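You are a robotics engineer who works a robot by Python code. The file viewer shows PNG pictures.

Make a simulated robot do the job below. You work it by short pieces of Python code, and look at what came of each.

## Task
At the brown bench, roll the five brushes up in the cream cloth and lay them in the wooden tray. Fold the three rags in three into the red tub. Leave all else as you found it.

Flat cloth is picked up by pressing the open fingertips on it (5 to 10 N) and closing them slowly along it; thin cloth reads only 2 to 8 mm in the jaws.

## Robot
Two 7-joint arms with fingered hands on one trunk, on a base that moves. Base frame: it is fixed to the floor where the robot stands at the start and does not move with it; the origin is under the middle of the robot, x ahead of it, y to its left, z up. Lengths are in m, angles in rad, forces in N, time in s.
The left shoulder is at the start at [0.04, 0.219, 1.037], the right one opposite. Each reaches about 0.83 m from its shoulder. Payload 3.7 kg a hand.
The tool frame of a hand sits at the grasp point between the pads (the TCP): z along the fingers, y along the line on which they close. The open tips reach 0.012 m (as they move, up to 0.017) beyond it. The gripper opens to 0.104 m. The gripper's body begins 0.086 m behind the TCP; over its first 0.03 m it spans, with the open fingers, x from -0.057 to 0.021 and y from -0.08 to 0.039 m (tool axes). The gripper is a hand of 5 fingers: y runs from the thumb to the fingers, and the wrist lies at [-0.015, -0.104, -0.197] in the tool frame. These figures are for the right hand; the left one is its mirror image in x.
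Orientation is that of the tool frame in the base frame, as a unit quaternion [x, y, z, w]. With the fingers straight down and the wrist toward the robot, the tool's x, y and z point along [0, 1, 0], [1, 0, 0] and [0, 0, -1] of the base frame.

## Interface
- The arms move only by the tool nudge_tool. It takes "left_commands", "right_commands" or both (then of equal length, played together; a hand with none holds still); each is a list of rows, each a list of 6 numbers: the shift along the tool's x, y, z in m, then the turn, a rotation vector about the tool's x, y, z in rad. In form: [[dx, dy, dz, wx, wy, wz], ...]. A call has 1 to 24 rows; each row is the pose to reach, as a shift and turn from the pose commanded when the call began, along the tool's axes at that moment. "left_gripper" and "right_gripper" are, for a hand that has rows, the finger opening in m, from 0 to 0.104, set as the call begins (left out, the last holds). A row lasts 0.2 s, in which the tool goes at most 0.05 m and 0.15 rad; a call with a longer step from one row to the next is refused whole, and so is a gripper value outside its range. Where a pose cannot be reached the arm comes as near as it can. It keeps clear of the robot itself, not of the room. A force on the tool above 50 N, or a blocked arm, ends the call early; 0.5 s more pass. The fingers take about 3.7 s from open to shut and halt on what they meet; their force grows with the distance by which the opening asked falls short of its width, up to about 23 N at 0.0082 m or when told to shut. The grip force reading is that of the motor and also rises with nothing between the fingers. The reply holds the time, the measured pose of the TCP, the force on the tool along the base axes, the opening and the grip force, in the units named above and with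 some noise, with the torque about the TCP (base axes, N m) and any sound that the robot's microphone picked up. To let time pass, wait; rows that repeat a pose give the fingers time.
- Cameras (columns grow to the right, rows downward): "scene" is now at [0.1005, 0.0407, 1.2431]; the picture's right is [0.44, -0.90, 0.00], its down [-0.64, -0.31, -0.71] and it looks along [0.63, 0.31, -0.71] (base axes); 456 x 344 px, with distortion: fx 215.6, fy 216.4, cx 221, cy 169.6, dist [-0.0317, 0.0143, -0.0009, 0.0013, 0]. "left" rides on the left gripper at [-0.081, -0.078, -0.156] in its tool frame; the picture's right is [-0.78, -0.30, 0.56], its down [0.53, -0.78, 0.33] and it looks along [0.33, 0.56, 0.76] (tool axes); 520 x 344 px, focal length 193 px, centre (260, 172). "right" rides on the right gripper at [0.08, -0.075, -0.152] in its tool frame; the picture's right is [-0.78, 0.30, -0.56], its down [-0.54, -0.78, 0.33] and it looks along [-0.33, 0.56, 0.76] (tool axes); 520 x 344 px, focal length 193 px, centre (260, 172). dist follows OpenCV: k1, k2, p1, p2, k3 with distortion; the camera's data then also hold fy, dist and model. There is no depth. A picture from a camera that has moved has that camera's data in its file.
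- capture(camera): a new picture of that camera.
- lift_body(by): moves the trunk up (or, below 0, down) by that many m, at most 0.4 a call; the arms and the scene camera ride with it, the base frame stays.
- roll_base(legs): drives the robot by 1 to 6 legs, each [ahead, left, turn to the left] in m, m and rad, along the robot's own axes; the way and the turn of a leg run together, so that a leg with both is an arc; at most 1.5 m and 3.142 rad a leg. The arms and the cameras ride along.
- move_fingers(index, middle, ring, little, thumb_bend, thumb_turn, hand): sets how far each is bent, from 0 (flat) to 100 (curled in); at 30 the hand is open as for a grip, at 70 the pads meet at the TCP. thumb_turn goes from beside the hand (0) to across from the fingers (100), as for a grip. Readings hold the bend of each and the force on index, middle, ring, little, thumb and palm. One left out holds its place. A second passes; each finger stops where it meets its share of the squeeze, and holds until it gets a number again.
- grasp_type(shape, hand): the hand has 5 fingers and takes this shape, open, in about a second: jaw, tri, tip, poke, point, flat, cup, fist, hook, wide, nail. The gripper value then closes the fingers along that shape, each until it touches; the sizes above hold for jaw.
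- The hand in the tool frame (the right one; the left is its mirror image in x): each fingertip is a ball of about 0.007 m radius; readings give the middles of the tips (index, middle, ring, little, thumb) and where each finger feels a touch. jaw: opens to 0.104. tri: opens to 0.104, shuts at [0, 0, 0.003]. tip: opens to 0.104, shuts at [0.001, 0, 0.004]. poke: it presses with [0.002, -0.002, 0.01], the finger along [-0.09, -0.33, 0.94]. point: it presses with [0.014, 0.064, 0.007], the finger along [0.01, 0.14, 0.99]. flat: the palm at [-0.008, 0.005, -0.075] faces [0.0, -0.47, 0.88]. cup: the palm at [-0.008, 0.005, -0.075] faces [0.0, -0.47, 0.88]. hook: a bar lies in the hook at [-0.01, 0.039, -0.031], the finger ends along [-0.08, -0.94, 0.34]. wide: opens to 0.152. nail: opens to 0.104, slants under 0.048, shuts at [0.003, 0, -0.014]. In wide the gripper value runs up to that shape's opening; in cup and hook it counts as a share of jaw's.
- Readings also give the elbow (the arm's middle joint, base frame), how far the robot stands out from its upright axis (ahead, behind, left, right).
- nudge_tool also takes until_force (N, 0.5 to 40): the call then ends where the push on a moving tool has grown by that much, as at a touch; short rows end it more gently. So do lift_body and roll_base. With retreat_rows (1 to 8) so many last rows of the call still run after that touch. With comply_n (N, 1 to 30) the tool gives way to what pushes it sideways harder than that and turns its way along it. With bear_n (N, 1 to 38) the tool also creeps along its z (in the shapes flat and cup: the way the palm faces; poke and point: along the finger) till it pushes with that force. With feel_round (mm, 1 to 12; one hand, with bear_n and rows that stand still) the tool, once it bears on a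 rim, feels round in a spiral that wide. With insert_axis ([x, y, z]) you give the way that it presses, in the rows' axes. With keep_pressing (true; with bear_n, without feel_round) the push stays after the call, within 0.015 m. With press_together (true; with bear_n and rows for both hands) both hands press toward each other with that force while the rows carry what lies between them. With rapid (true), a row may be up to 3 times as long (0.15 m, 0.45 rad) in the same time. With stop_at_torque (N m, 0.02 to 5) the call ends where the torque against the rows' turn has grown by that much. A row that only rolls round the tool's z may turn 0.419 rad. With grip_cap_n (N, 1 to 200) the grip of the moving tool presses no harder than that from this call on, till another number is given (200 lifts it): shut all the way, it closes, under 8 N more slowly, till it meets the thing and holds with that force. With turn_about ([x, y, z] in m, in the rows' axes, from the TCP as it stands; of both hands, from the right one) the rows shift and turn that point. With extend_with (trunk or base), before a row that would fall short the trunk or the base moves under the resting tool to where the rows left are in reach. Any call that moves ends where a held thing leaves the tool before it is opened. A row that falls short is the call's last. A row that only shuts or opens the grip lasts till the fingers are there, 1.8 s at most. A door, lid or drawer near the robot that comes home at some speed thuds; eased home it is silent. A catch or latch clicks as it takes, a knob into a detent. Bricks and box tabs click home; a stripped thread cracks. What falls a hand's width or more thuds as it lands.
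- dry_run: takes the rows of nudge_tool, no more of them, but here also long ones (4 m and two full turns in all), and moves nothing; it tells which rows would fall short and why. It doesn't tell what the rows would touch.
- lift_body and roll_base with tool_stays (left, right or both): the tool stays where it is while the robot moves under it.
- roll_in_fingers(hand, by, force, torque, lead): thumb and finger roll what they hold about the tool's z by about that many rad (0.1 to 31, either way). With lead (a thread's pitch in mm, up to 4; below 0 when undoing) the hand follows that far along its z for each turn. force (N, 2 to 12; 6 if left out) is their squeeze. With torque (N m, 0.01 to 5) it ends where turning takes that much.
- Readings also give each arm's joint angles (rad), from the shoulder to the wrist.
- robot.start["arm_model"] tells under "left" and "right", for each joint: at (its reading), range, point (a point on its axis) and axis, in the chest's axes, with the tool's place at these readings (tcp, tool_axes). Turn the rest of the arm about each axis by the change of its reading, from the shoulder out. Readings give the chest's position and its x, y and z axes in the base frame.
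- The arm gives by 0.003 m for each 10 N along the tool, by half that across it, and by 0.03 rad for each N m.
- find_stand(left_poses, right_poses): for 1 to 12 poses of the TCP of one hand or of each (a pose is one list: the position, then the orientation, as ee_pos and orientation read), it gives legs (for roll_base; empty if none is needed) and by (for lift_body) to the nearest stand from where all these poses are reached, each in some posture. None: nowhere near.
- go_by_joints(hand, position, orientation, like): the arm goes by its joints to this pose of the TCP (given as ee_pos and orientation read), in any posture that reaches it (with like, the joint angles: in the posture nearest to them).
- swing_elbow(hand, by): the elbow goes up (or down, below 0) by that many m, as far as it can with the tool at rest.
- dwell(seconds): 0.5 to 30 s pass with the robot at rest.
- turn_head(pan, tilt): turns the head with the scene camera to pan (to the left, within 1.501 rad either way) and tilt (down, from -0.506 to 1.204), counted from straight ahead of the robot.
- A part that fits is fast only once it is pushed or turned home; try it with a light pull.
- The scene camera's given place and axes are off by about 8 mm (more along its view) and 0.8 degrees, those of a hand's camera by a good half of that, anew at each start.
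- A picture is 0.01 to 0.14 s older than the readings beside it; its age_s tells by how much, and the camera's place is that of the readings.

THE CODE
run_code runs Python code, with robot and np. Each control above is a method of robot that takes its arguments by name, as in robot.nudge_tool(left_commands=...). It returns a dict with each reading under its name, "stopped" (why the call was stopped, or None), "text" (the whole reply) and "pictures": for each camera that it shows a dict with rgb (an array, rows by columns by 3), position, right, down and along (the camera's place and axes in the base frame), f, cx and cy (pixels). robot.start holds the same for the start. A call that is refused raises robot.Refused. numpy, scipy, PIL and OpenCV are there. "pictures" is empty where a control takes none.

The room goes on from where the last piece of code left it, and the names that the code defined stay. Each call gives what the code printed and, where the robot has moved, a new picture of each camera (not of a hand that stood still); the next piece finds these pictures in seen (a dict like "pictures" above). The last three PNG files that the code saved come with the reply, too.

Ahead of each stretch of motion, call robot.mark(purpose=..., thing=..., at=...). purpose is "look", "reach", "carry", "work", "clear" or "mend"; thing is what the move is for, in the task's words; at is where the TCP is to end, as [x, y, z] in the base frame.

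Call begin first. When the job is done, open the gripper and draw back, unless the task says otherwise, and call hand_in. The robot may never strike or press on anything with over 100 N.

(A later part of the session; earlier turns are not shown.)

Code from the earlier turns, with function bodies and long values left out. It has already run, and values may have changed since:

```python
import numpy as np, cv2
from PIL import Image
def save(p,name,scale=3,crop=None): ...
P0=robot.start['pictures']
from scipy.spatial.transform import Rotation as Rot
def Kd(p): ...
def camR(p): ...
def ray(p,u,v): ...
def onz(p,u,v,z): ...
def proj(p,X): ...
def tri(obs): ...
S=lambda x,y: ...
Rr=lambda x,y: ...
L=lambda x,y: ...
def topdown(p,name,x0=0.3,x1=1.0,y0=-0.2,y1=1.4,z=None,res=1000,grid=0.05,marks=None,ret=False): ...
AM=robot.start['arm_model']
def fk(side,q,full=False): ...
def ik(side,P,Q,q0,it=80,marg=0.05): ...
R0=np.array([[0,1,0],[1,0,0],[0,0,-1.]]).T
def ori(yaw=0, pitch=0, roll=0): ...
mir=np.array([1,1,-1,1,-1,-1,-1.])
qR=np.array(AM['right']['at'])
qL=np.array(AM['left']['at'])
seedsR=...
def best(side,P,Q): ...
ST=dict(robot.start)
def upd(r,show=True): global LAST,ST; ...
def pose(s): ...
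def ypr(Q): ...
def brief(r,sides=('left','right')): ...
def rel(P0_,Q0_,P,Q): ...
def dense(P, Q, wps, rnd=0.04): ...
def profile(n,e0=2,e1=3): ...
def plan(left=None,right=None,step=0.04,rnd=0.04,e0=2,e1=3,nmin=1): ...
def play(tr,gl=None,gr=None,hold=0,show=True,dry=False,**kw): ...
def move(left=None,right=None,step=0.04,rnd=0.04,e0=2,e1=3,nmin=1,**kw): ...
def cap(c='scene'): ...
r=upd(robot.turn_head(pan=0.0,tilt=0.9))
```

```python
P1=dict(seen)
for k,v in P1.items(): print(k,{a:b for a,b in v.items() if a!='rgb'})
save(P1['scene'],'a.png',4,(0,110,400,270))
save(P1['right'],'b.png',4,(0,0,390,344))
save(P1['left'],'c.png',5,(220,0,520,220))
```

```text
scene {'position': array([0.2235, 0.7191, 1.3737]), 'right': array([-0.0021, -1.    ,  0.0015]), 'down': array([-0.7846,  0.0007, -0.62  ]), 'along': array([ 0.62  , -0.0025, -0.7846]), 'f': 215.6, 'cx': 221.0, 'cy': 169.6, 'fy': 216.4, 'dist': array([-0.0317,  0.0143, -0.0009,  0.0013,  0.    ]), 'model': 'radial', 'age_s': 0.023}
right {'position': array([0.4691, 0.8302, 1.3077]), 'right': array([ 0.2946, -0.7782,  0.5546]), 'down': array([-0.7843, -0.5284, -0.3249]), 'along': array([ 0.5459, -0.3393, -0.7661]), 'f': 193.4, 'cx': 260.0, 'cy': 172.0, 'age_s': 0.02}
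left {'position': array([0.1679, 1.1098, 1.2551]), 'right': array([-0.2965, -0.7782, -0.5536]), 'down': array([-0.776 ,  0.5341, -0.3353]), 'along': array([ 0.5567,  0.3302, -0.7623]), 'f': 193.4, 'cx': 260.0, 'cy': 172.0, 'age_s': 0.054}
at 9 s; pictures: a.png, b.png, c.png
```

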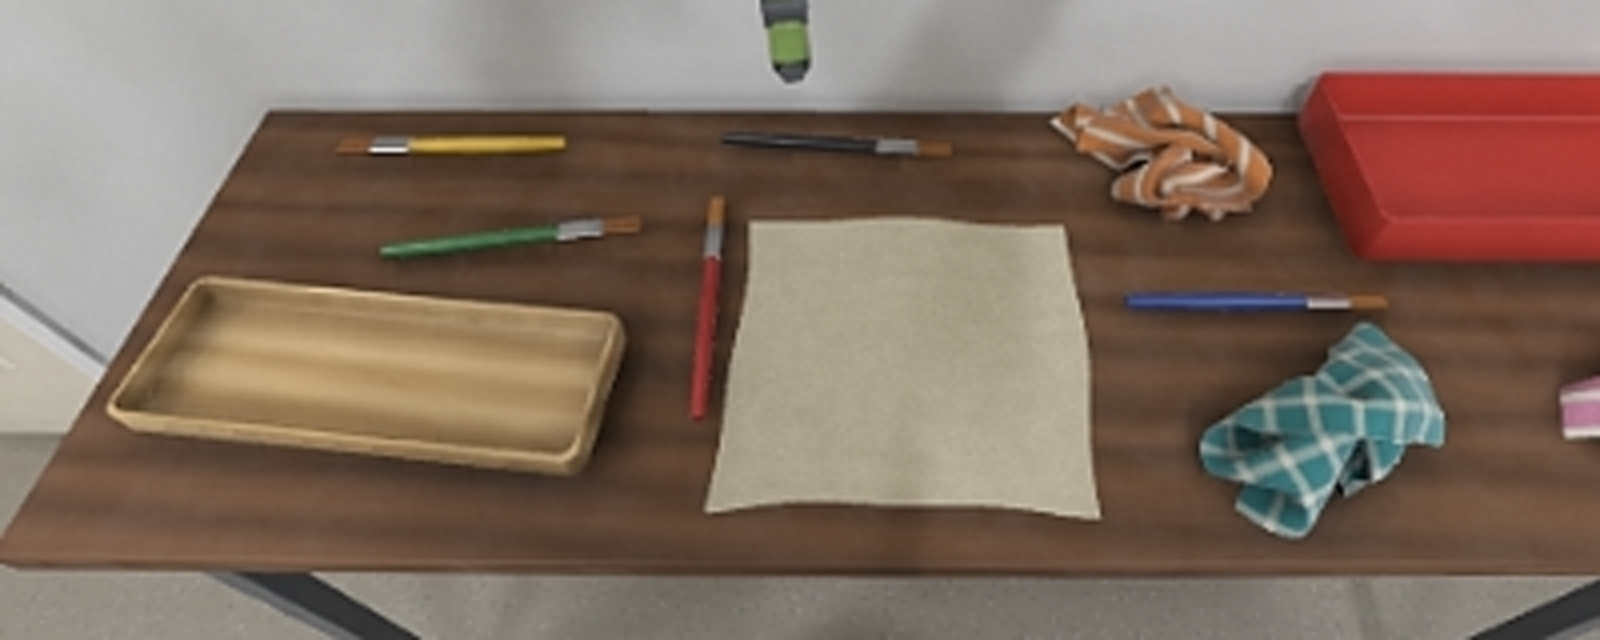

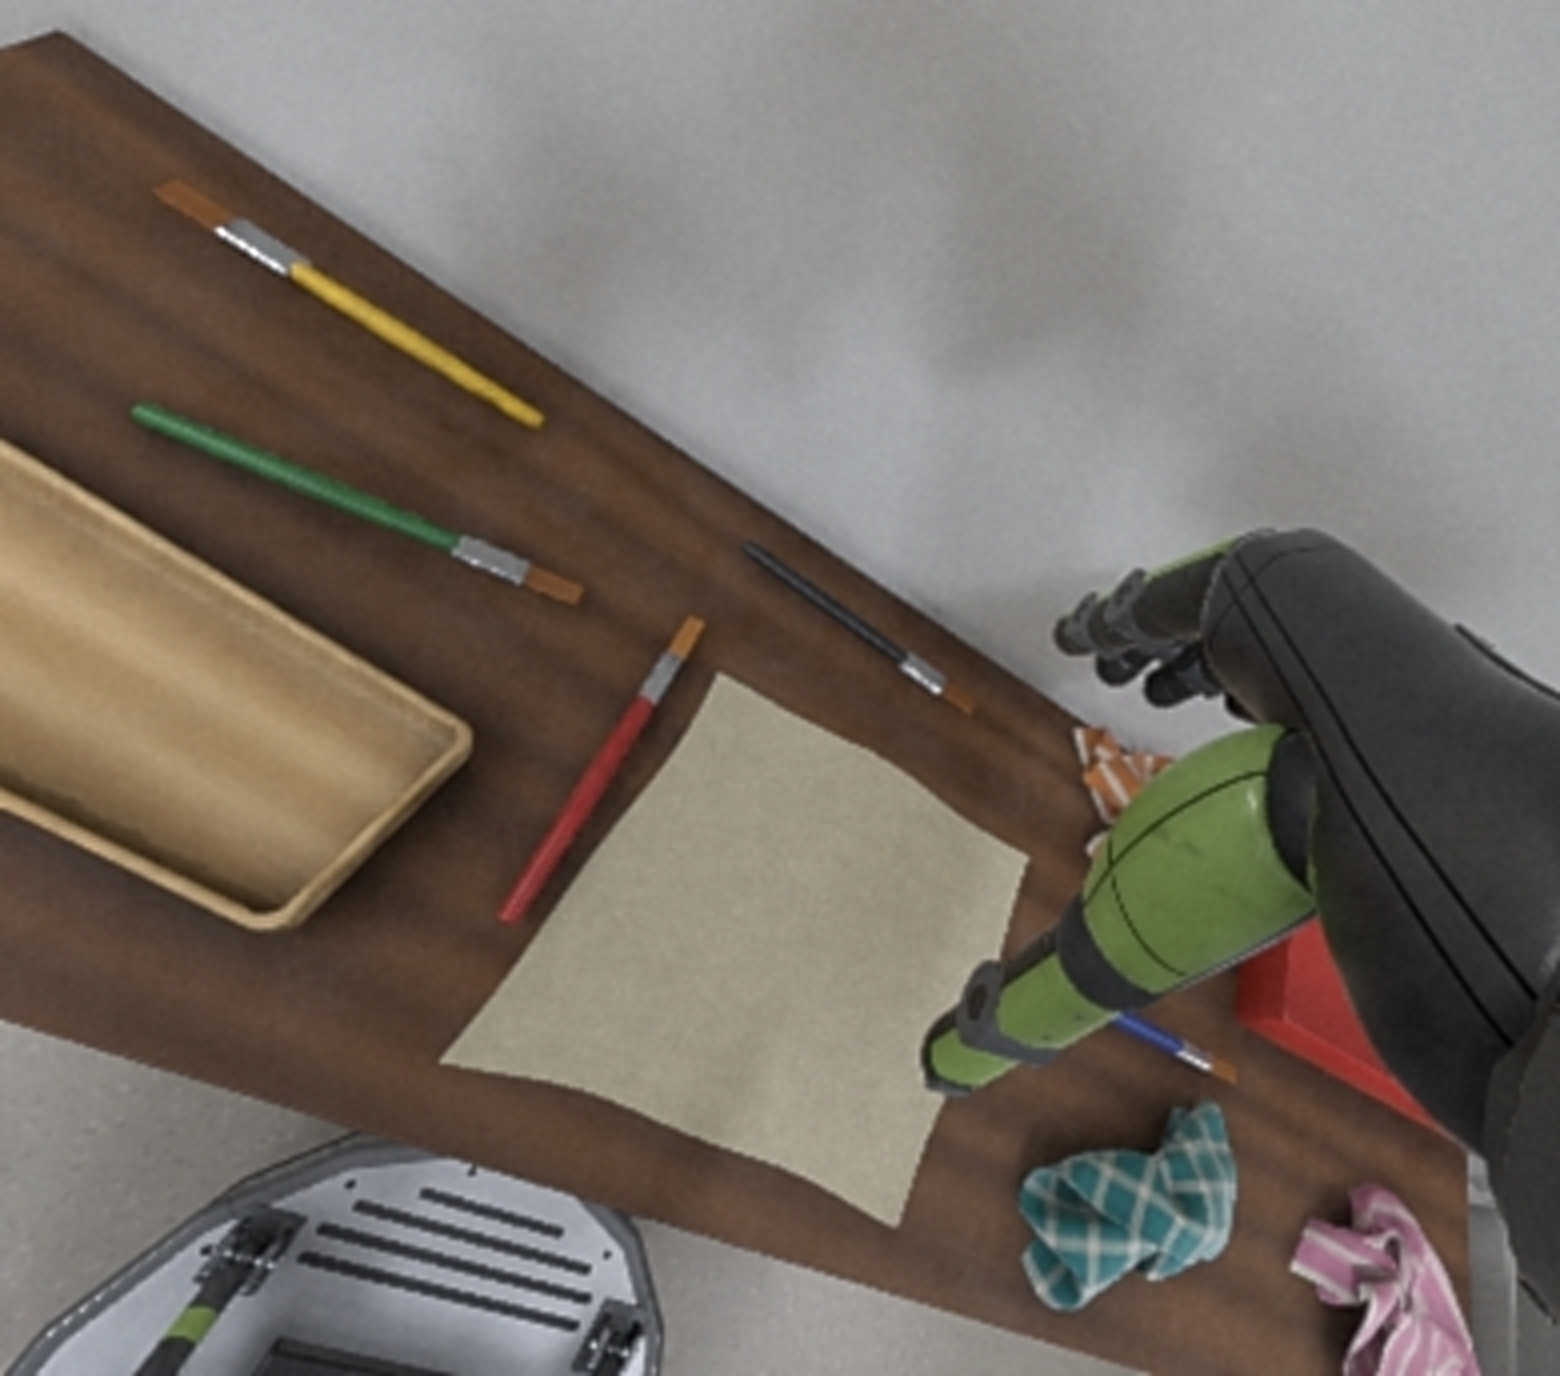

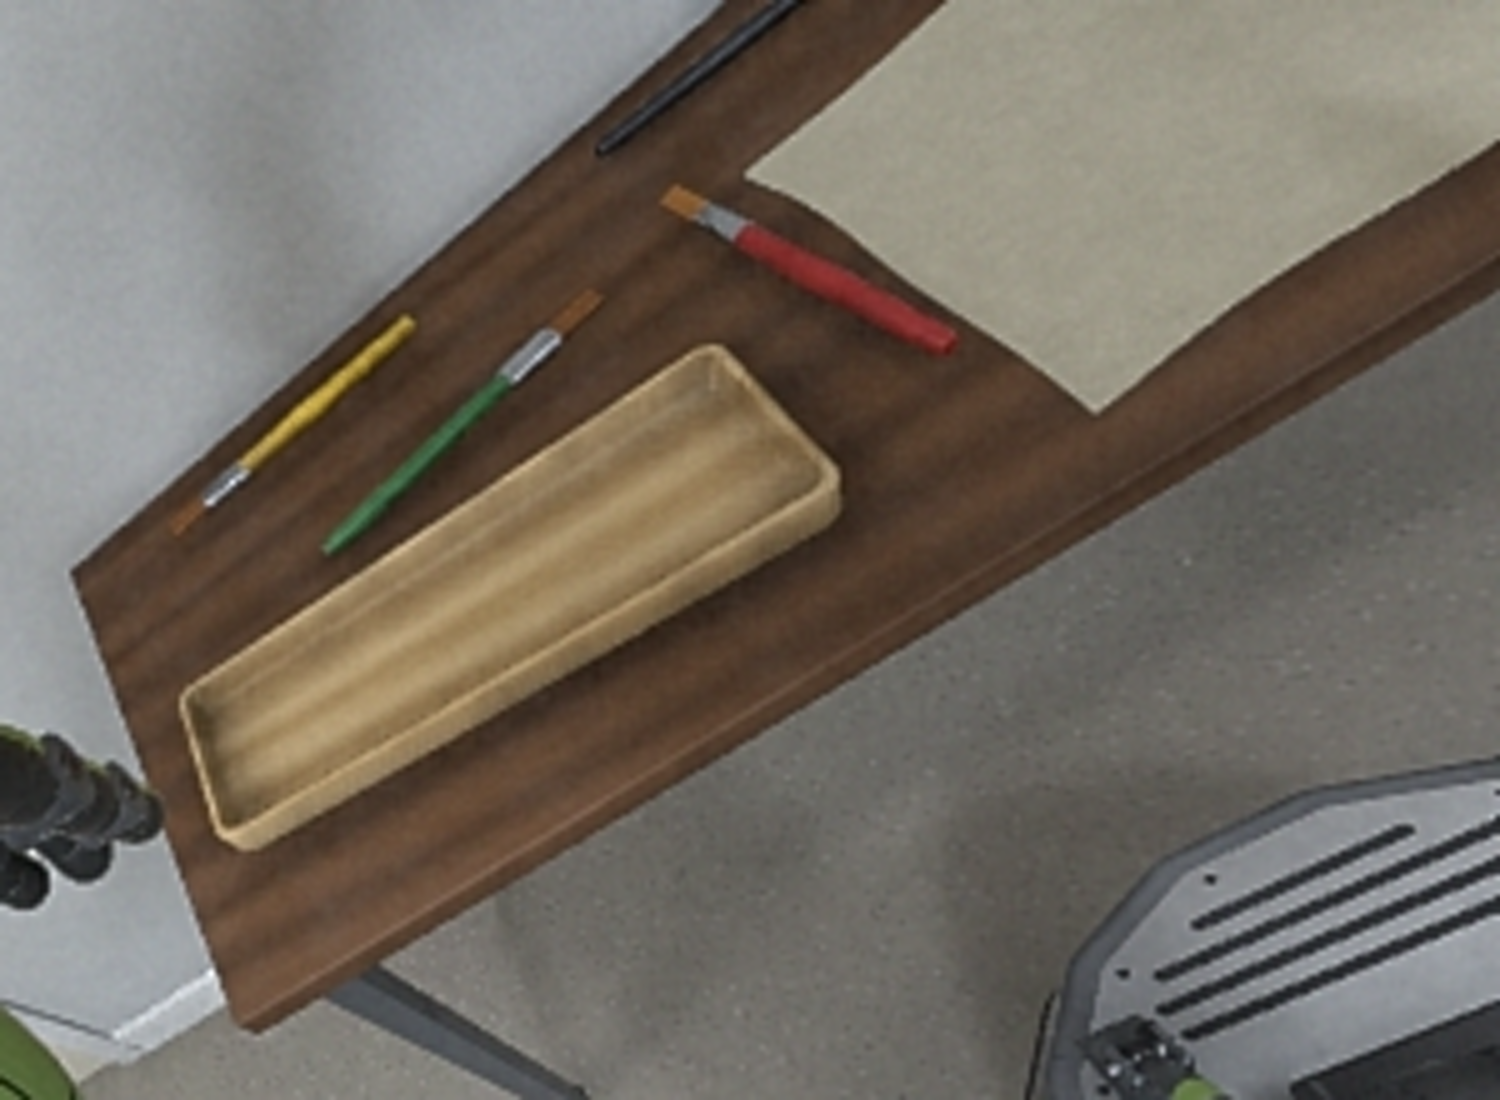

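```python
from scipy.optimize import least_squares
def px(crop,sc): return lambda x,y:(crop[0]+(x+.5)/sc-.5,crop[1]+(y+.5)/sc-.5)
VIEWS={'s0':('scene',P0['scene']),'r0':('right',P0['right']),'l0':('left',P0['left']),'s1':('scene',P1['scene']),'r1':('right',P1['right']),'l1':('left',P1['left'])}
conv={'s0':px((0,40),4),'r0':px((0,0),3),'l0':px((0,0),3),'s1':px((0,110),4),'r1':px((0,0),4),'l1':px((220,0),5)}
raw={
'ytail':dict(s1=(565,143),r1=(541,423),l1=(412,322),s0=(420,169),l0=(432,430)),
'ytip':dict(s1=(338,146),r1=(165,187),l1=(173,527),s0=(302,146)),
'gtail':dict(s1=(382,252),r1=(134,410),l1=(325,551),s0=(260,191)),
'gtip':dict(s1=(640,223),r1=(580,593),l1=(597,293),s0=(416,219)),
'rtail':dict(s1=(698,417),r1=(507,919),l1=(950,345),s0=(321,314)),
'rtip':dict(s1=(718,197),r1=(697,619),l1=(669,194),s0=(473,223),l0=(499,394)),
'ktail':dict(s1=(722,137),r1=(744,546),l1=(598,152),s0=(517,193),l0=(496,362)),
'ktip':dict(s1=(951,150),r1=(971,707),s0=(661,237),l0=(601,268)),
'btip':dict(s1=(1387,302),r1=(1234,1077),s0=(880,413),r0=(380,253),l0=(881,103)),
'btail':dict(s1=(1126,300),s0=(664,347),l0=(705,263)),
'cFL':dict(s1=(749,222),r1=(718,672),l1=(744,177),s0=(480,239),l0=(517,394)),
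'cNL':dict(s1=(705,513),r1=(440,1061),l1=(1097,413),s0=(271,360)),
'cFR':dict(s1=(1064,226),r1=(1029,858),s0=(685,301),l0=(668,252)),
'cNR':dict(s1=(1101,519),r1=(896,1227),s0=(490,453),l0=(714,410)),
'tFL':dict(s1=(269,111),r1=(58,30),l1=(72,572),s0=(293,119)),
'tNR':dict(s0=(1268,803),r0=(692,767)),
'pink':dict(s0=(924,549),r0=(405,464),l0=(1050,66),s1=(1564,438),r1=(1290,1268)),
'trFR':dict(s1=(620,315),r1=(468,733),l1=(712,346)),
'trNR':dict(s1=(577,456),r1=(268,924),l1=(835,475)),
'trFL':dict(s1=(200,279),l1=(184,697)),
'trNL':dict(s1=(110,409),l1=(227,836)),
}
OBS=[(n,v,*conv[v](*xy)) for n,d in raw.items() for v,xy in d.items()]
KNOWN={}  # name -> (xyz, sigma xyz)
CAL={c:np.zeros(6) for c in ('scene','left','right')}
def corr(p,d):
    R=camR(p);U,_,Vt=np.linalg.svd(R);R=U@Vt;R2=R@Rot.from_rotvec(d[3:]).as_matrix();q=dict(p)
    q['position']=np.array(p['position'])+R@d[:3];q['right'],q['down'],q['along']=R2.T;return q
def C(p,c): return corr(p,CAL[c])
def BA(show=True):
    global PTS
    names=sorted({o[0] for o in OBS});vs=sorted({o[1] for o in OBS});cams=['scene','left','right']
    X0=[]
    for n in names:
        ob=[(VIEWS[v][1],a,b) for m,v,a,b in OBS if m==n]
        X0.append(KNOWN[n][0] if n in KNOWN and (len(ob)<2 or max(KNOWN[n][1])<0.1) else tri(ob)[0])
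    x0=np.r_[np.zeros(18+6*len(vs)),np.ravel(X0)]
    sig={'scene':np.r_[.005,.005,.008,[.009]*3],'left':np.r_[.003,.003,.004,[.005]*3],'right':np.r_[.003,.003,.004,[.005]*3]}
    grp={v:[o for o in OBS if o[1]==v] for v in vs}
    def f(x):
        cal={c:x[6*i:6*i+6] for i,c in enumerate(cams)};X=dict(zip(names,x[18+6*len(vs):].reshape(-1,3)));r=[]
        for j,v in enumerate(vs):
            c,p=VIEWS[v];d=x[18+6*j:24+6*j];q=corr(p,cal[c]+d)
            r+=list(((proj(q,[X[o[0]] for o in grp[v]])-np.array([o[2:] for o in grp[v]]))/0.5).ravel())
            r+=list(d/(np.r_[[.001]*3,[.0015]*3] if c=='scene' else np.r_[[.002]*3,[.004]*3]))
        for c in cams:r+=list(cal[c]/sig[c])
        for n,(k,s) in KNOWN.items():
            if n in X:r+=list((X[n]-k)/np.array(s))
        zs=[X[n][2] for n in ('cFL','cNL','cFR','cNR')];r+=list((np.array(zs)-np.mean(zs))/.001)
        return np.array(r)
    s=least_squares(f,x0,loss='soft_l1',x_scale=0.01);x=s.x
    for i,c in enumerate(cams):CAL[c]=x[6*i:6*i+6]
    PTS=dict(zip(names,x[18+6*len(vs):].reshape(-1,3)))
    if show:
        print('rms',np.sqrt(np.mean(s.fun**2)));print(CAL)
        for n in names:print(n,PTS[n])
BA()
```

```text
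rms 0.5446847031786112
{'scene': array([ 0.002 ,  0.0004, -0.0018, -0.0086,  0.0048, -0.0041]), 'left': array([ 0.0017, -0.0005,  0.003 ,  0.002 , -0.0011,  0.0023]), 'right': array([-0.0004, -0.0005, -0.009 ,  0.001 ,  0.0003,  0.001 ])}
btail [0.6168 0.5135 0.7845]
btip [0.619  0.2929 0.7807]
cFL [0.7049 0.8325 0.7772]
cFR [0.7008 0.5524 0.7771]
cNL [0.4419 0.8387 0.7774]
cNR [0.4377 0.5606 0.7773]
gtail [0.664  1.1456 0.7854]
gtip [0.7018 0.9291 0.7809]
ktail [0.8028 0.8672 0.7829]
ktip [0.7925 0.6501 0.7782]
pink [0.499  0.1967 0.7774]
rtail [0.5123 0.8515 0.7847]
rtip [0.7297 0.8634 0.7814]
tFL [0.8476 1.3319 0.7746]
tNR [ 0.4122 -0.0657  0.7661]
trFL [0.6219 1.2731 0.8022]
trFR [0.587  0.9218 0.8043]
trNL [0.5048 1.2821 0.8034]
trNR [0.4706 0.9329 0.8081]
ytail [0.7921 1.0152 0.7863]
ytip [0.7921 1.2332 0.7819]
at 9 s; pictures: none, as the robot has not moved
```

```python
ZT=0.775
def byaw(a,b):
    d=np.array(a)-np.array(b)
    if d[1]<0:d=-d
    return np.degrees(np.arctan2(-d[0],d[1]))
BR={k:((PTS[k+'tail']+PTS[k+'tip'])/2,byaw(PTS[k+'tail'],PTS[k+'tip'])) for k in 'bgkyr'};print(BR)
tr=plan(left=[([0.50,1.12,1.0],ori(5)),([0.682,1.04,0.90],ori(9.9)),([0.682,1.04,0.84],ori(9.9))],right=[([0.58,0.50,1.02],ori(0)),([0.618,0.408,0.90],ori(0.6)),([0.618,0.408,0.84],ori(0.6))],step=0.045,rnd=0.08)
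r=play(tr,dry=True)
```

```text
{'b': (array([0.6179, 0.4032, 0.7826]), np.float64(0.5757190744544866)), 'g': (array([0.6829, 1.0373, 0.7832]), np.float64(9.90376200448789)), 'k': (array([0.7976, 0.7587, 0.7806]), np.float64(-2.721324510555382)), 'y': (array([0.7921, 1.1242, 0.7841]), np.float64(0.0021703879907475684)), 'r': (array([0.621 , 0.8575, 0.783 ]), np.float64(-86.88472045396777))}
14 rows; dry: every row is in reach
left fingertips at the last pose, as now bent (base frame): [[0.739, 1.043, 0.838], [0.737, 1.06, 0.837], [0.735, 1.077, 0.841], [0.73, 1.091, 0.86], [0.623, 1.029, 0.839]]
right fingertips at the last pose, as now bent (base frame): [[0.675, 0.414, 0.838], [0.677, 0.397, 0.837], [0.677, 0.38, 0.841], [0.675, 0.365, 0.86], [0.558, 0.406, 0.839]]
at 9 s; pictures: scene
```

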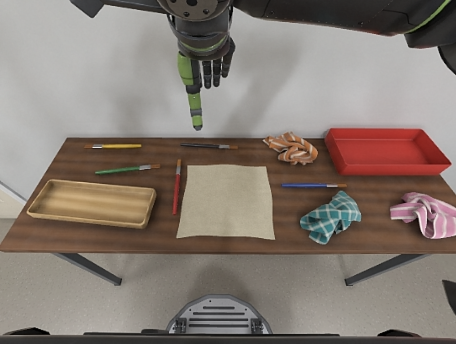

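```python
robot.mark(purpose='reach',thing='blue and green brushes',at=[0.618,0.408,0.84])
upd(robot.grasp_type(shape='tri',hand='right'),False);upd(robot.grasp_type(shape='tri',hand='left'),False)
print(ST['right_fingertips'],ST['right_bend'])
r=move(left=[([0.50,1.12,1.0],ori(5)),([0.682,1.04,0.90],ori(9.9)),([0.682,1.04,0.84],ori(9.9))],right=[([0.58,0.50,1.02],ori(0)),([0.618,0.408,0.90],ori(0.6)),([0.618,0.408,0.84],ori(0.6))],step=0.045,rnd=0.08,gl=0.03,gr=0.03)
print(r['text'])
```

```text
[[0.0078, 0.0587, 0.0026], [-0.0089, 0.0587, 0.0036], [-0.0245, -0.0065, -0.0553], [-0.0359, -0.0081, -0.0613], [-0.0002, -0.0598, 0.002]] [31.0, 30.0, 95.0, 96.0, 30.0, 97.0]
t 14.3 stopped: None
  L [0.6814 1.0395 0.8414] [9.8 0.3 0.2] F [0.0, -0.1, 0.0] w 0.0288 g 0.0 ff [0.0, 0.1, 0.0, 0.1, 0.0, 0.0]
  R [0.6173 0.4076 0.8415] [0.4 0.2 0.3] F [0.3, -0.3, 0.0] w 0.0296 g 0.0 ff [0.1, 0.0, 0.0, 0.0, 0.0, 0.1]
time_s: 14.3
left_ee_pos: [0.6814, 1.0395, 0.8414]
left_orientation: [0.644, 0.765, 0.003, 0.0]
left_wrist_force: [0.0, -0.1, 0.0]
left_ft_torque: [0.02, 0.0, 0.0]
left_width: 0.0288
left_grasp_force: 0.0
left_shape: tri
left_bend: [59.0, 58.0, 95.0, 96.0, 59.0, 100.0]
left_finger forces: [0.0, 0.1, 0.0, 0.1, 0.0, 0.0]
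left_fingertips: [[-0.0094, 0.0218, 0.004], [0.0082, 0.0223, 0.005], [0.0251, -0.0074, -0.0555], [0.0364, -0.0083, -0.0611], [0.0002, -0.023, 0.0028]]
left_joint angles: [1.887, -0.225, 2.539, 1.637, 2.299, 0.546, 1.299]
left_elbow: [0.4621, 0.8751, 1.258]
right_ee_pos: [0.6173, 0.4076, 0.8415]
right_orientation: [0.705, 0.71, 0.003, -0.001]
right_wrist_force: [0.3, -0.3, 0.0]
right_ft_torque: [0.04, 0.04, 0.03]
right_width: 0.0296
right_grasp_force: 0.0
right_shape: tri
right_bend: [59.0, 58.0, 95.0, 96.0, 59.0, 100.0]
right_finger forces: [0.1, 0.0, 0.0, 0.0, 0.0, 0.1]
right_fingertips: [[0.0096, 0.0222, 0.0042], [-0.0072, 0.0224, 0.0033], [-0.0245, -0.0065, -0.0553], [-0.0353, -0.0079, -0.0615], [0.0003, -0.0227, 0.0035]]
right_joint angles: [1.358, 1.157, -1.77, 1.887, 0.75, -0.82, 1.096]
right_elbow: [0.2999, 0.2153, 1.1429]
left joints allow a turn about the tool's z of: [1.92, -0.524]
right joints allow a turn about the tool's z of: [2.443, -0.349]
trunk travel left (down, up): [-0.414, 0.057]
robot x, y, heading: [0.1194, 0.7165, -0.003]
stands out: [0.62, 0.33, 0.39, 0.57]
chest position: [0.1226, 0.716, 1.1767]
chest axes: [[1.0, -0.003, -0.0025], [0.003, 1.0, 0.0011], [0.0025, -0.0011, 1.0]]
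head pan, tilt: [0.0, 0.901]
at 14 s; pictures: scene, right, left
```

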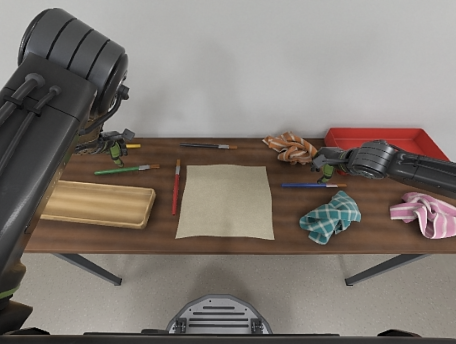

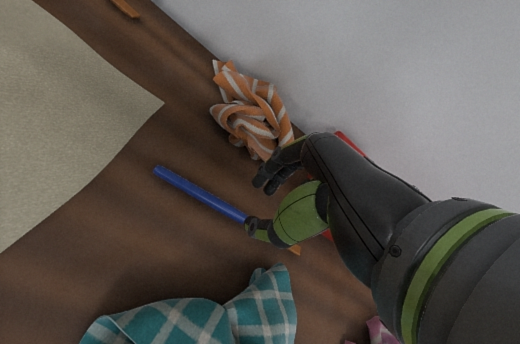

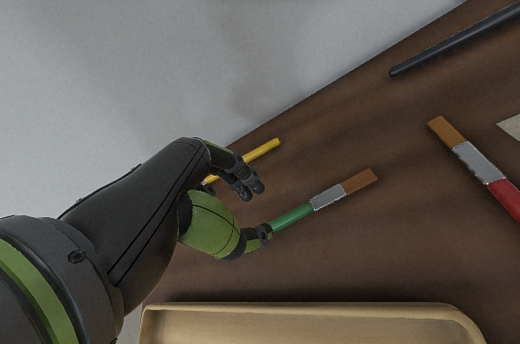

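```python
P2=dict(seen)
def tipsW(s):
    P,Q=pose(s);return np.array(ST[s+'_fingertips'])@Q.T+P
def show(p,c,name,scale=3,crop=None,pts=None,lines=None):
    q=C(p,c);im=p['rgb'];crop=crop or (0,0,im.shape[1],im.shape[0])
    im=im[crop[1]:crop[3],crop[0]:crop[2]].astype(np.float32)
    g=min(2.2,200/max(np.percentile(im,97),1));im=np.clip(im*max(g,1),0,255).astype(np.uint8)
    im=cv2.resize(im,None,fx=scale,fy=scale,interpolation=cv2.INTER_CUBIC)
    f=lambda uv:(int(round((uv[0]-crop[0]+.5)*scale-.5)),int(round((uv[1]-crop[1]+.5)*scale-.5)))
    if pts is not None and len(pts):
        for uv in proj(q,pts):cv2.circle(im,f(uv),4,(255,0,255),1,cv2.LINE_AA)
    for a,b in lines or []:
        uv=proj(q,np.linspace(a,b,10))
        for i in range(9):cv2.line(im,f(uv[i]),f(uv[i+1]),(0,255,255),1,cv2.LINE_AA)
    Image.fromarray(im).save(name)
show(P2['right'],'right','a.png',4,(80,0,400,300),list(PTS.values())+list(tipsW('right')[[0,1,4]]))
show(P2['left'],'left','b.png',4,(160,30,520,344),list(PTS.values())+list(tipsW('left')[[0,1,4]]))
show(P2['scene'],'scene','c.png',5,(70,120,380,250),list(tipsW('right')[[0,1,4]])+list(tipsW('left')[[0,1,4]]))
```

```text
at 14 s; pictures: a.png, b.png, c.png
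```

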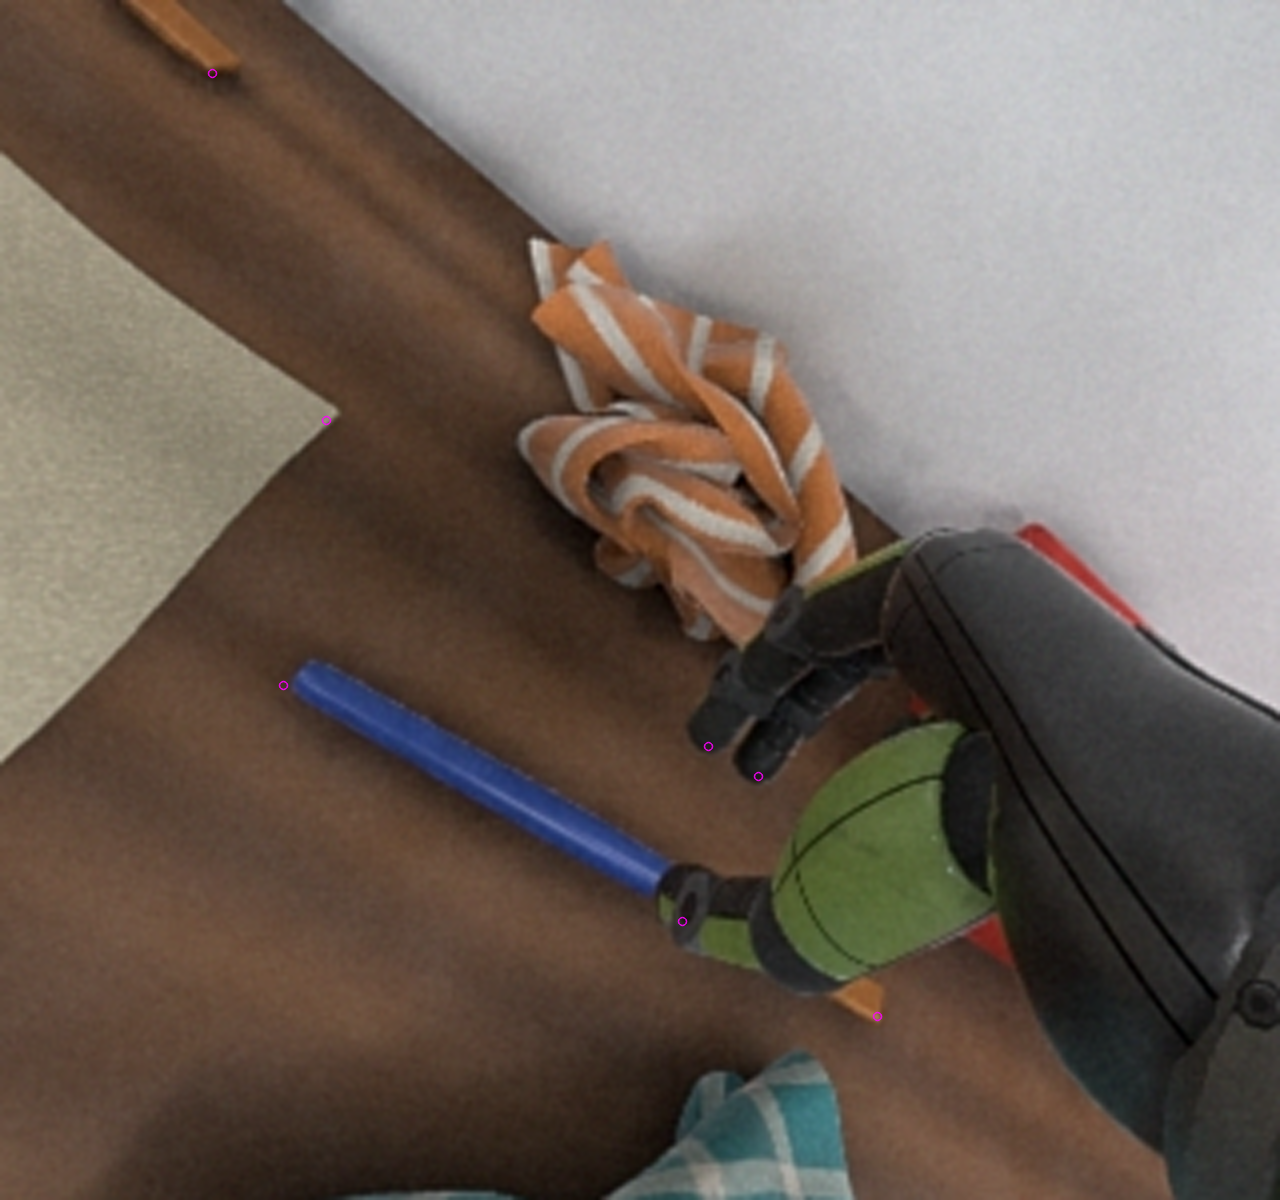

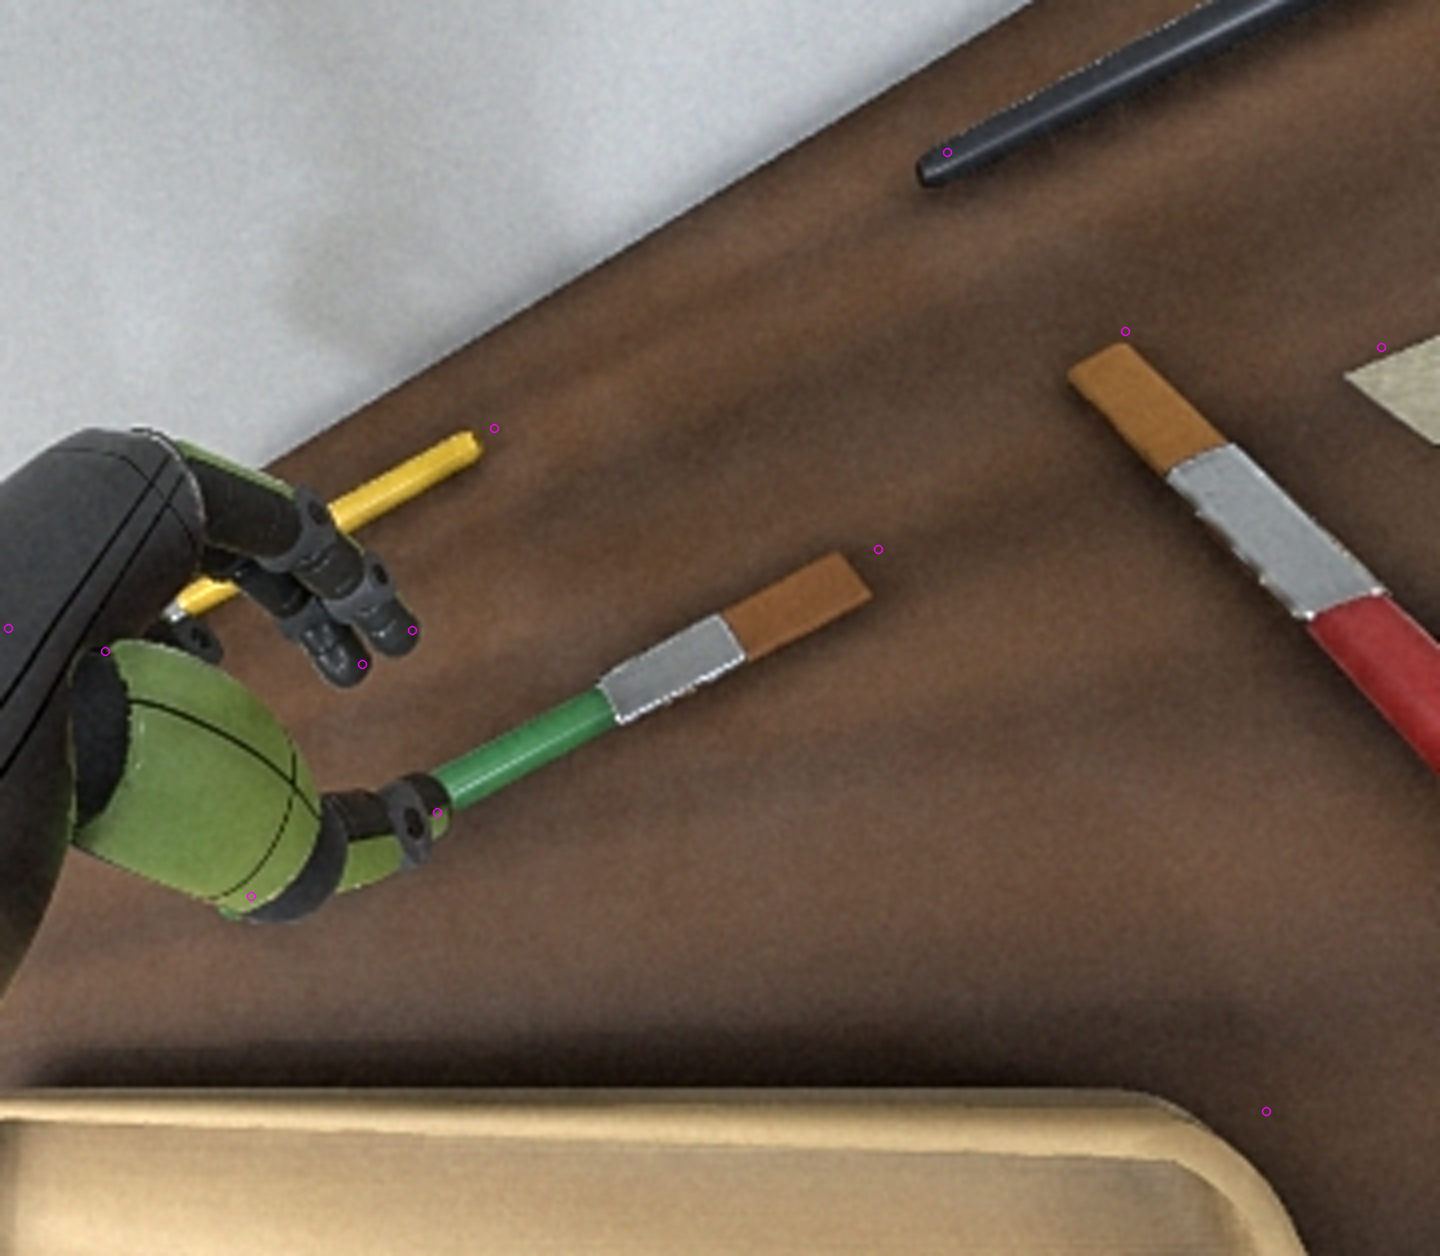

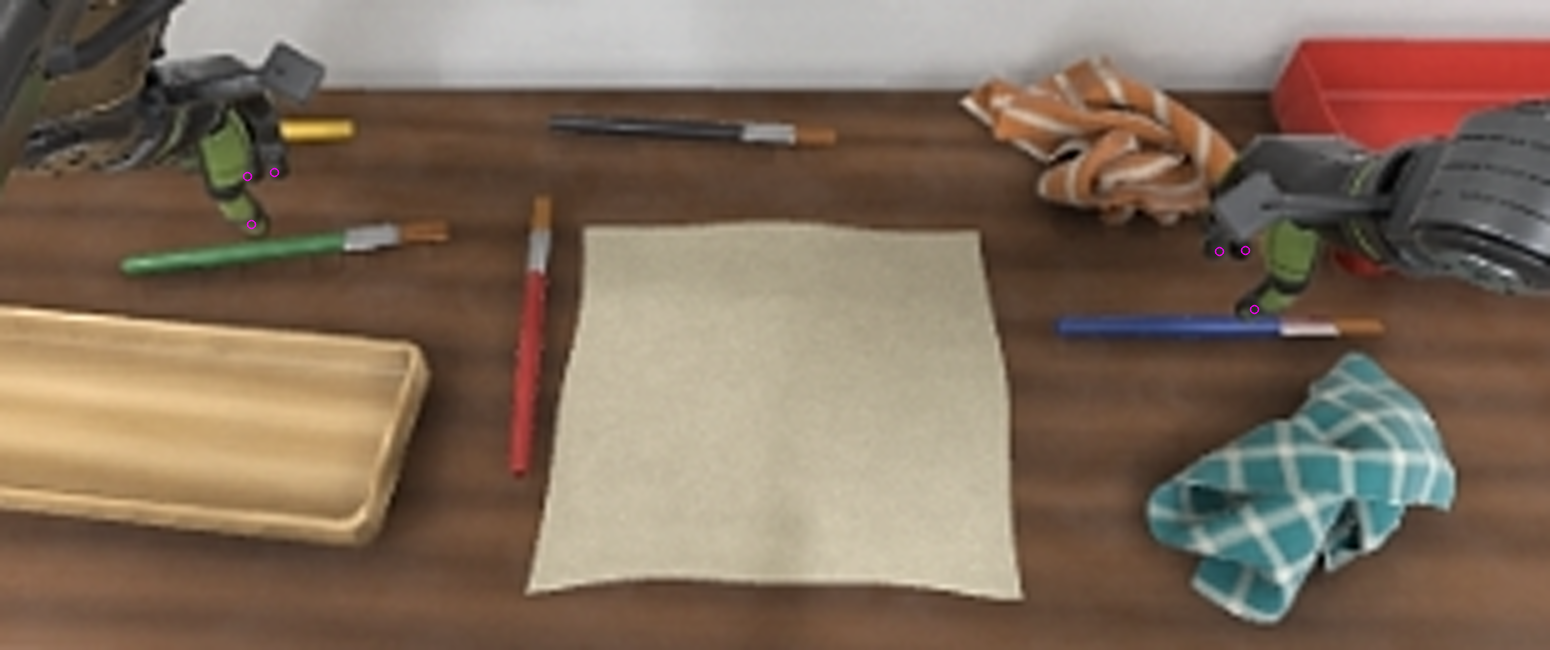

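```python
TIPOBS=[]
def addview(name,c,p,crop,sc,d,tips=None):
    VIEWS[name]=(c,p);cv=px(crop,sc)
    for n,xy in d.items():OBS.append((n,name,*cv(*xy)))
    for X,xy in tips or []:TIPOBS.append((c,p,np.array(X),np.array(cv(*xy))))
tR=tipsW('right');tL=tipsW('left')
addview('r2','right',P2['right'],(80,0),4,dict(btail=(305,675),btip=(882,1003),cFR=(340,411),ktip=(229,68)),[(tR[0],(712,725)),(tR[1],(762,757))])
addview('l2','left',P2['left'],(160,30),4,dict(ktail=(926,172),ytail=(474,444),gtip=(854,572),rtip=(1096,358),cFL=(1344,377),gtail=(222,910)),[(tL[0],(395,632)),(tL[1],(343,663))])
addview('s2','scene',P2['scene'],(70,120),5,dict(btail=(1057,326),btip=(1384,327),cFR=(979,232),cFL=(584,229),cNL=(526,594),cNR=(1023,599),gtail=(122,267),gtip=(448,231),rtail=(518,473),rtip=(543,197),ktail=(549,122),ktip=(835,137),ytail=(355,129)),[(tR[4],(1250,308)),(tL[4],(256,224))])
def BA(show=True):
    global PTS,VD
    names=sorted({o[0] for o in OBS});vs=sorted({o[1] for o in OBS});cams=['scene','left','right']
    X0=[PTS[n] if n in PTS else tri([(VIEWS[v][1],a,b) for m,v,a,b in OBS if m==n])[0] for n in names]
    x0=np.r_[np.ravel([CAL[c] for c in cams]),np.zeros(6*len(vs)),np.ravel(X0)]
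    sig={'scene':np.r_[.005,.005,.008,[.009]*3],'left':np.r_[.003,.003,.004,[.005]*3],'right':np.r_[.003,.003,.004,[.005]*3]}
    grp={v:[o for o in OBS if o[1]==v] for v in vs}
    def f(x):
        cal={c:x[6*i:6*i+6] for i,c in enumerate(cams)};X=dict(zip(names,x[18+6*len(vs):].reshape(-1,3)));r=[]
        for j,v in enumerate(vs):
            c,p=VIEWS[v];d=x[18+6*j:24+6*j];q=corr(p,cal[c]+d)
            r+=list(((proj(q,[X[o[0]] for o in grp[v]])-np.array([o[2:] for o in grp[v]]))/0.5).ravel())
            r+=list(d/(np.r_[[.001]*3,[.0015]*3] if c=='scene' else np.r_[[.0025]*3,[.005]*3]))
        for c,p,Xk,uv in TIPOBS:r+=list((proj(corr(p,cal[c]),Xk)[0]-uv)/1.0)
        for c in cams:r+=list(cal[c]/sig[c])
        for n,(k,s) in KNOWN.items():
            if n in X:r+=list((X[n]-k)/np.array(s))
        zs=[X[n][2] for n in ('cFL','cNL','cFR','cNR')];r+=list((np.array(zs)-np.mean(zs))/.001)
        return np.array(r)
    s=least_squares(f,x0,loss='soft_l1',x_scale=0.01);x=s.x
    for i,c in enumerate(cams):CAL[c]=x[6*i:6*i+6]
    PTS=dict(zip(names,x[18+6*len(vs):].reshape(-1,3)));VD={v:x[18+6*j:24+6*j] for j,v in enumerate(vs)}
    if show:
        print('rms',np.sqrt(np.mean(s.fun**2)));print(CAL)
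        for n in names:print(n,PTS[n])
        for v in vs:print(v,VD[v])
BA()
for v,ns in (('r2',['btail','btip']),('l2',['gtail','gtip'])):
    c,p=VIEWS[v]
    for o in OBS:
        if o[1]==v and o[0] in ns: print(o[0],onz(C(p,c),o[2],o[3],PTS[o[0]][2]))
```

```text
rms 0.5696707139539559
{'scene': array([ 0.0039,  0.0017, -0.0049, -0.0088,  0.0024, -0.0036]), 'left': array([ 0.0066, -0.0008,  0.0008,  0.0021, -0.0025, -0.0003]), 'right': array([-0.0016,  0.0043, -0.0129,  0.0005,  0.0011,  0.0006])}
btail [0.6142 0.5119 0.7854]
btip [0.6163 0.292  0.7814]
cFL [0.7023 0.8325 0.7783]
cFR [0.6982 0.5521 0.7784]
cNL [0.4387 0.8388 0.7787]
cNR [0.4348 0.5597 0.7784]
gtail [0.6606 1.1453 0.7883]
gtip [0.6979 0.9283 0.7827]
ktail [0.7992 0.8669 0.785 ]
ktip [0.7903 0.6496 0.7795]
pink [0.4961 0.1957 0.778 ]
rtail [0.509  0.8515 0.7863]
rtip [0.7263 0.8634 0.783 ]
tFL [0.8432 1.3308 0.778 ]
tNR [ 0.4086 -0.0668  0.7684]
trFL [0.617  1.2712 0.8062]
trFR [0.5835 0.9216 0.8063]
trNL [0.4999 1.2795 0.808 ]
trNR [0.4672 0.9326 0.8102]
ytail [0.7883 1.015  0.7885]
ytip [0.7878 1.2323 0.7851]
l0 [ 0.0001  0.0004  0.0001 -0.0004 -0.0038  0.0011]
l1 [-0.0011  0.0011  0.0001  0.0005 -0.003   0.0032]
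l2 [ 0.002  -0.002  -0.      0.0016  0.0026 -0.0061]
r0 [ 0.0006 -0.0016  0.      0.0024  0.0007 -0.0002]
r1 [ 0.0007 -0.0012 -0.0001  0.0031  0.0025  0.0024]
r2 [-0.0014  0.0003 -0.0014 -0.0011 -0.001  -0.0016]
s0 [ 0.     -0.     -0.      0.0003 -0.0003  0.0003]
s1 [-0.      0.0002 -0.0003 -0.0006  0.0004 -0.0005]
s2 [ 0.0002  0.0002  0.0004 -0.0003  0.0001  0.0001]
btail [0.6159 0.5104 0.7854]
btip [0.6179 0.291  0.7814]
gtip [0.696  0.9315 0.7827]
gtail [0.6598 1.1506 0.7883]
at 14 s; pictures: none, as the robot has not moved
```

```python
robot.mark(purpose='reach',thing='blue and green brushes',at=[0.617,0.401,0.788])
r=move(left=[([0.678,1.041,0.815],ori(9.5)),([0.678,1.041,0.782],ori(9.5))],right=[([0.617,0.401,0.815],ori(0.5)),([0.617,0.401,0.782],ori(0.5))],step=0.005,e0=0,e1=0,until_force=2.0)
print(r['text'])
```

```text
t 17.3 stopped: stopped in row 13 (left hand): the force on the tool changed by as much as was asked; the commanded pose now lies on the row's line, as far along as the tool got
  L [0.6783 1.0405 0.7929] [ 9.8 -0.1 -0.2] F [0.2, 0.0, 0.1] w 0.0292 g 0.1 ff [0.0, 0.1, 0.0, 0.0, 0.1, 0.0]
  R [0.6172 0.4005 0.7923] [ 0.8  0.1 -0.1] F [0.1, -0.2, -0.2] w 0.0298 g 0.1 ff [0.0, 0.0, 0.1, 0.0, 0.0, 0.0]
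time_s: 17.3
left_ee_pos: [0.6783, 1.0405, 0.7929]
left_orientation: [0.644, 0.765, -0.002, 0.001]
left_wrist_force: [0.2, 0.0, 0.1]
left_ft_torque: [0.0, 0.02, 0.0]
left_width: 0.0292
left_grasp_force: 0.1
left_shape: tri
left_bend: [59.0, 58.0, 95.0, 96.0, 59.0, 100.0]
left_finger forces: [0.0, 0.1, 0.0, 0.0, 0.1, 0.0]
left_fingertips: [[-0.0094, 0.0218, 0.004], [0.0082, 0.0223, 0.005], [0.0251, -0.0074, -0.0555], [0.0364, -0.0083, -0.0611], [0.0002, -0.023, 0.0028]]
left_joint angles: [1.759, -0.195, 2.553, 1.56, 2.426, 0.553, 1.204]
left_elbow: [0.4712, 0.8851, 1.221]
right_ee_pos: [0.6172, 0.4005, 0.7923]
right_orientation: [0.702, 0.712, 0.0, 0.001]
right_wrist_force: [0.1, -0.2, -0.2]
right_ft_torque: [0.02, 0.0, 0.01]
right_width: 0.0298
right_grasp_force: 0.1
right_shape: tri
right_bend: [59.0, 58.0, 95.0, 96.0, 59.0, 100.0]
right_finger forces: [0.0, 0.0, 0.1, 0.0, 0.0, 0.0]
right_fingertips: [[0.0096, 0.0222, 0.0042], [-0.0072, 0.0224, 0.0033], [-0.0245, -0.0065, -0.0553], [-0.0353, -0.0079, -0.0615], [0.0003, -0.0227, 0.0035]]
right_joint angles: [1.239, 1.115, -1.773, 1.791, 0.634, -0.728, 1.152]
right_elbow: [0.306, 0.2209, 1.123]
left joints allow a turn about the tool's z of: [1.745, -0.524]
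right joints allow a turn about the tool's z of: [2.618, -0.349]
trunk travel left (down, up): [-0.415, 0.057]
robot x, y, heading: [0.1194, 0.7165, -0.003]
stands out: [0.62, 0.33, 0.39, 0.57]
chest position: [0.123, 0.7157, 1.1775]
chest axes: [[1.0, -0.003, -0.0028], [0.003, 1.0, 0.0012], [0.0028, -0.0012, 1.0]]
head pan, tilt: [0.0, 0.901]
stopped in row 13 (left hand): the force on the tool changed by as much as was asked; the commanded pose now lies on the row's line, as far along as the tool got
at 17 s; pictures: scene, right, left
```

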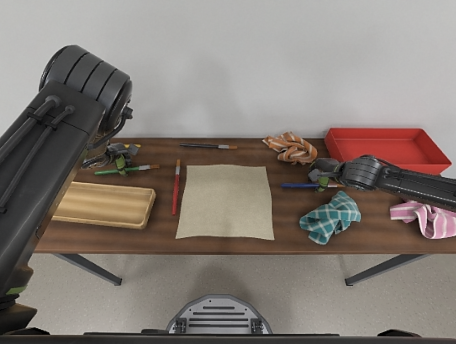

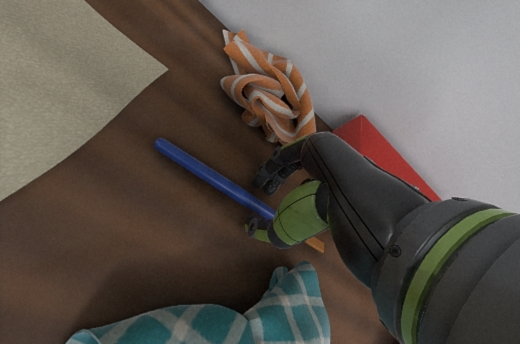

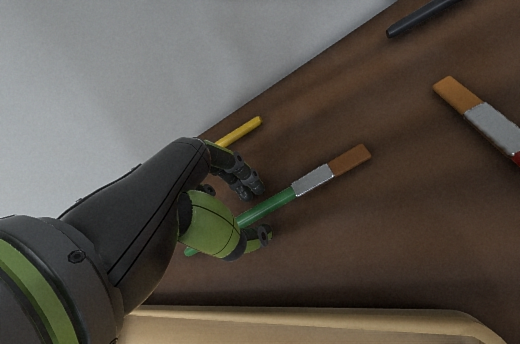

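```python
PL,QL=pose('left');PR,QR=pose('right')
r=play({'left':[(PL+[0,0,-0.0005],QL)],'right':[(PR+[0,0,-0.002],QR)]},gl=0.0,gr=0.0,hold=5,grip_cap_n=8)
print(ST['left_fingertips'],ST['right_fingertips'])
pl=cap('left');pr=cap('right')
show(pl,'left','a.png',3,(120,60,460,300));show(pr,'right','b.png',3,(100,60,440,300))
```

```text
t 19.0 stopped: None
  L [0.6779 1.0407 0.793 ] [ 9.8 -0.  -0.2] F [-0.4, -0.1, 2.4] w 0.0074 g 8.0 ff [3.9, 4.0, 0.0, 0.0, 9.6, 0.0]
  R [0.6175 0.401  0.7919] [ 0.8  0.2 -0.1] F [-0.4, 0.0, 1.9] w 0.0068 g 8.0 ff [4.4, 3.6, 0.0, 0.0, 8.6, 0.0]
[[-0.0093, 0.011, 0.0044], [0.0095, 0.0111, 0.004], [0.0258, -0.0082, -0.06], [0.036, -0.0082, -0.0664], [0.0005, -0.0123, 0.003]] [[0.0085, 0.0115, 0.0033], [-0.0087, 0.0101, 0.004], [-0.0246, -0.0069, -0.0592], [-0.0364, -0.0071, -0.0665], [0.0003, -0.0132, 0.0024]]
at 19 s; pictures: scene, right, left, a.png, b.png
```

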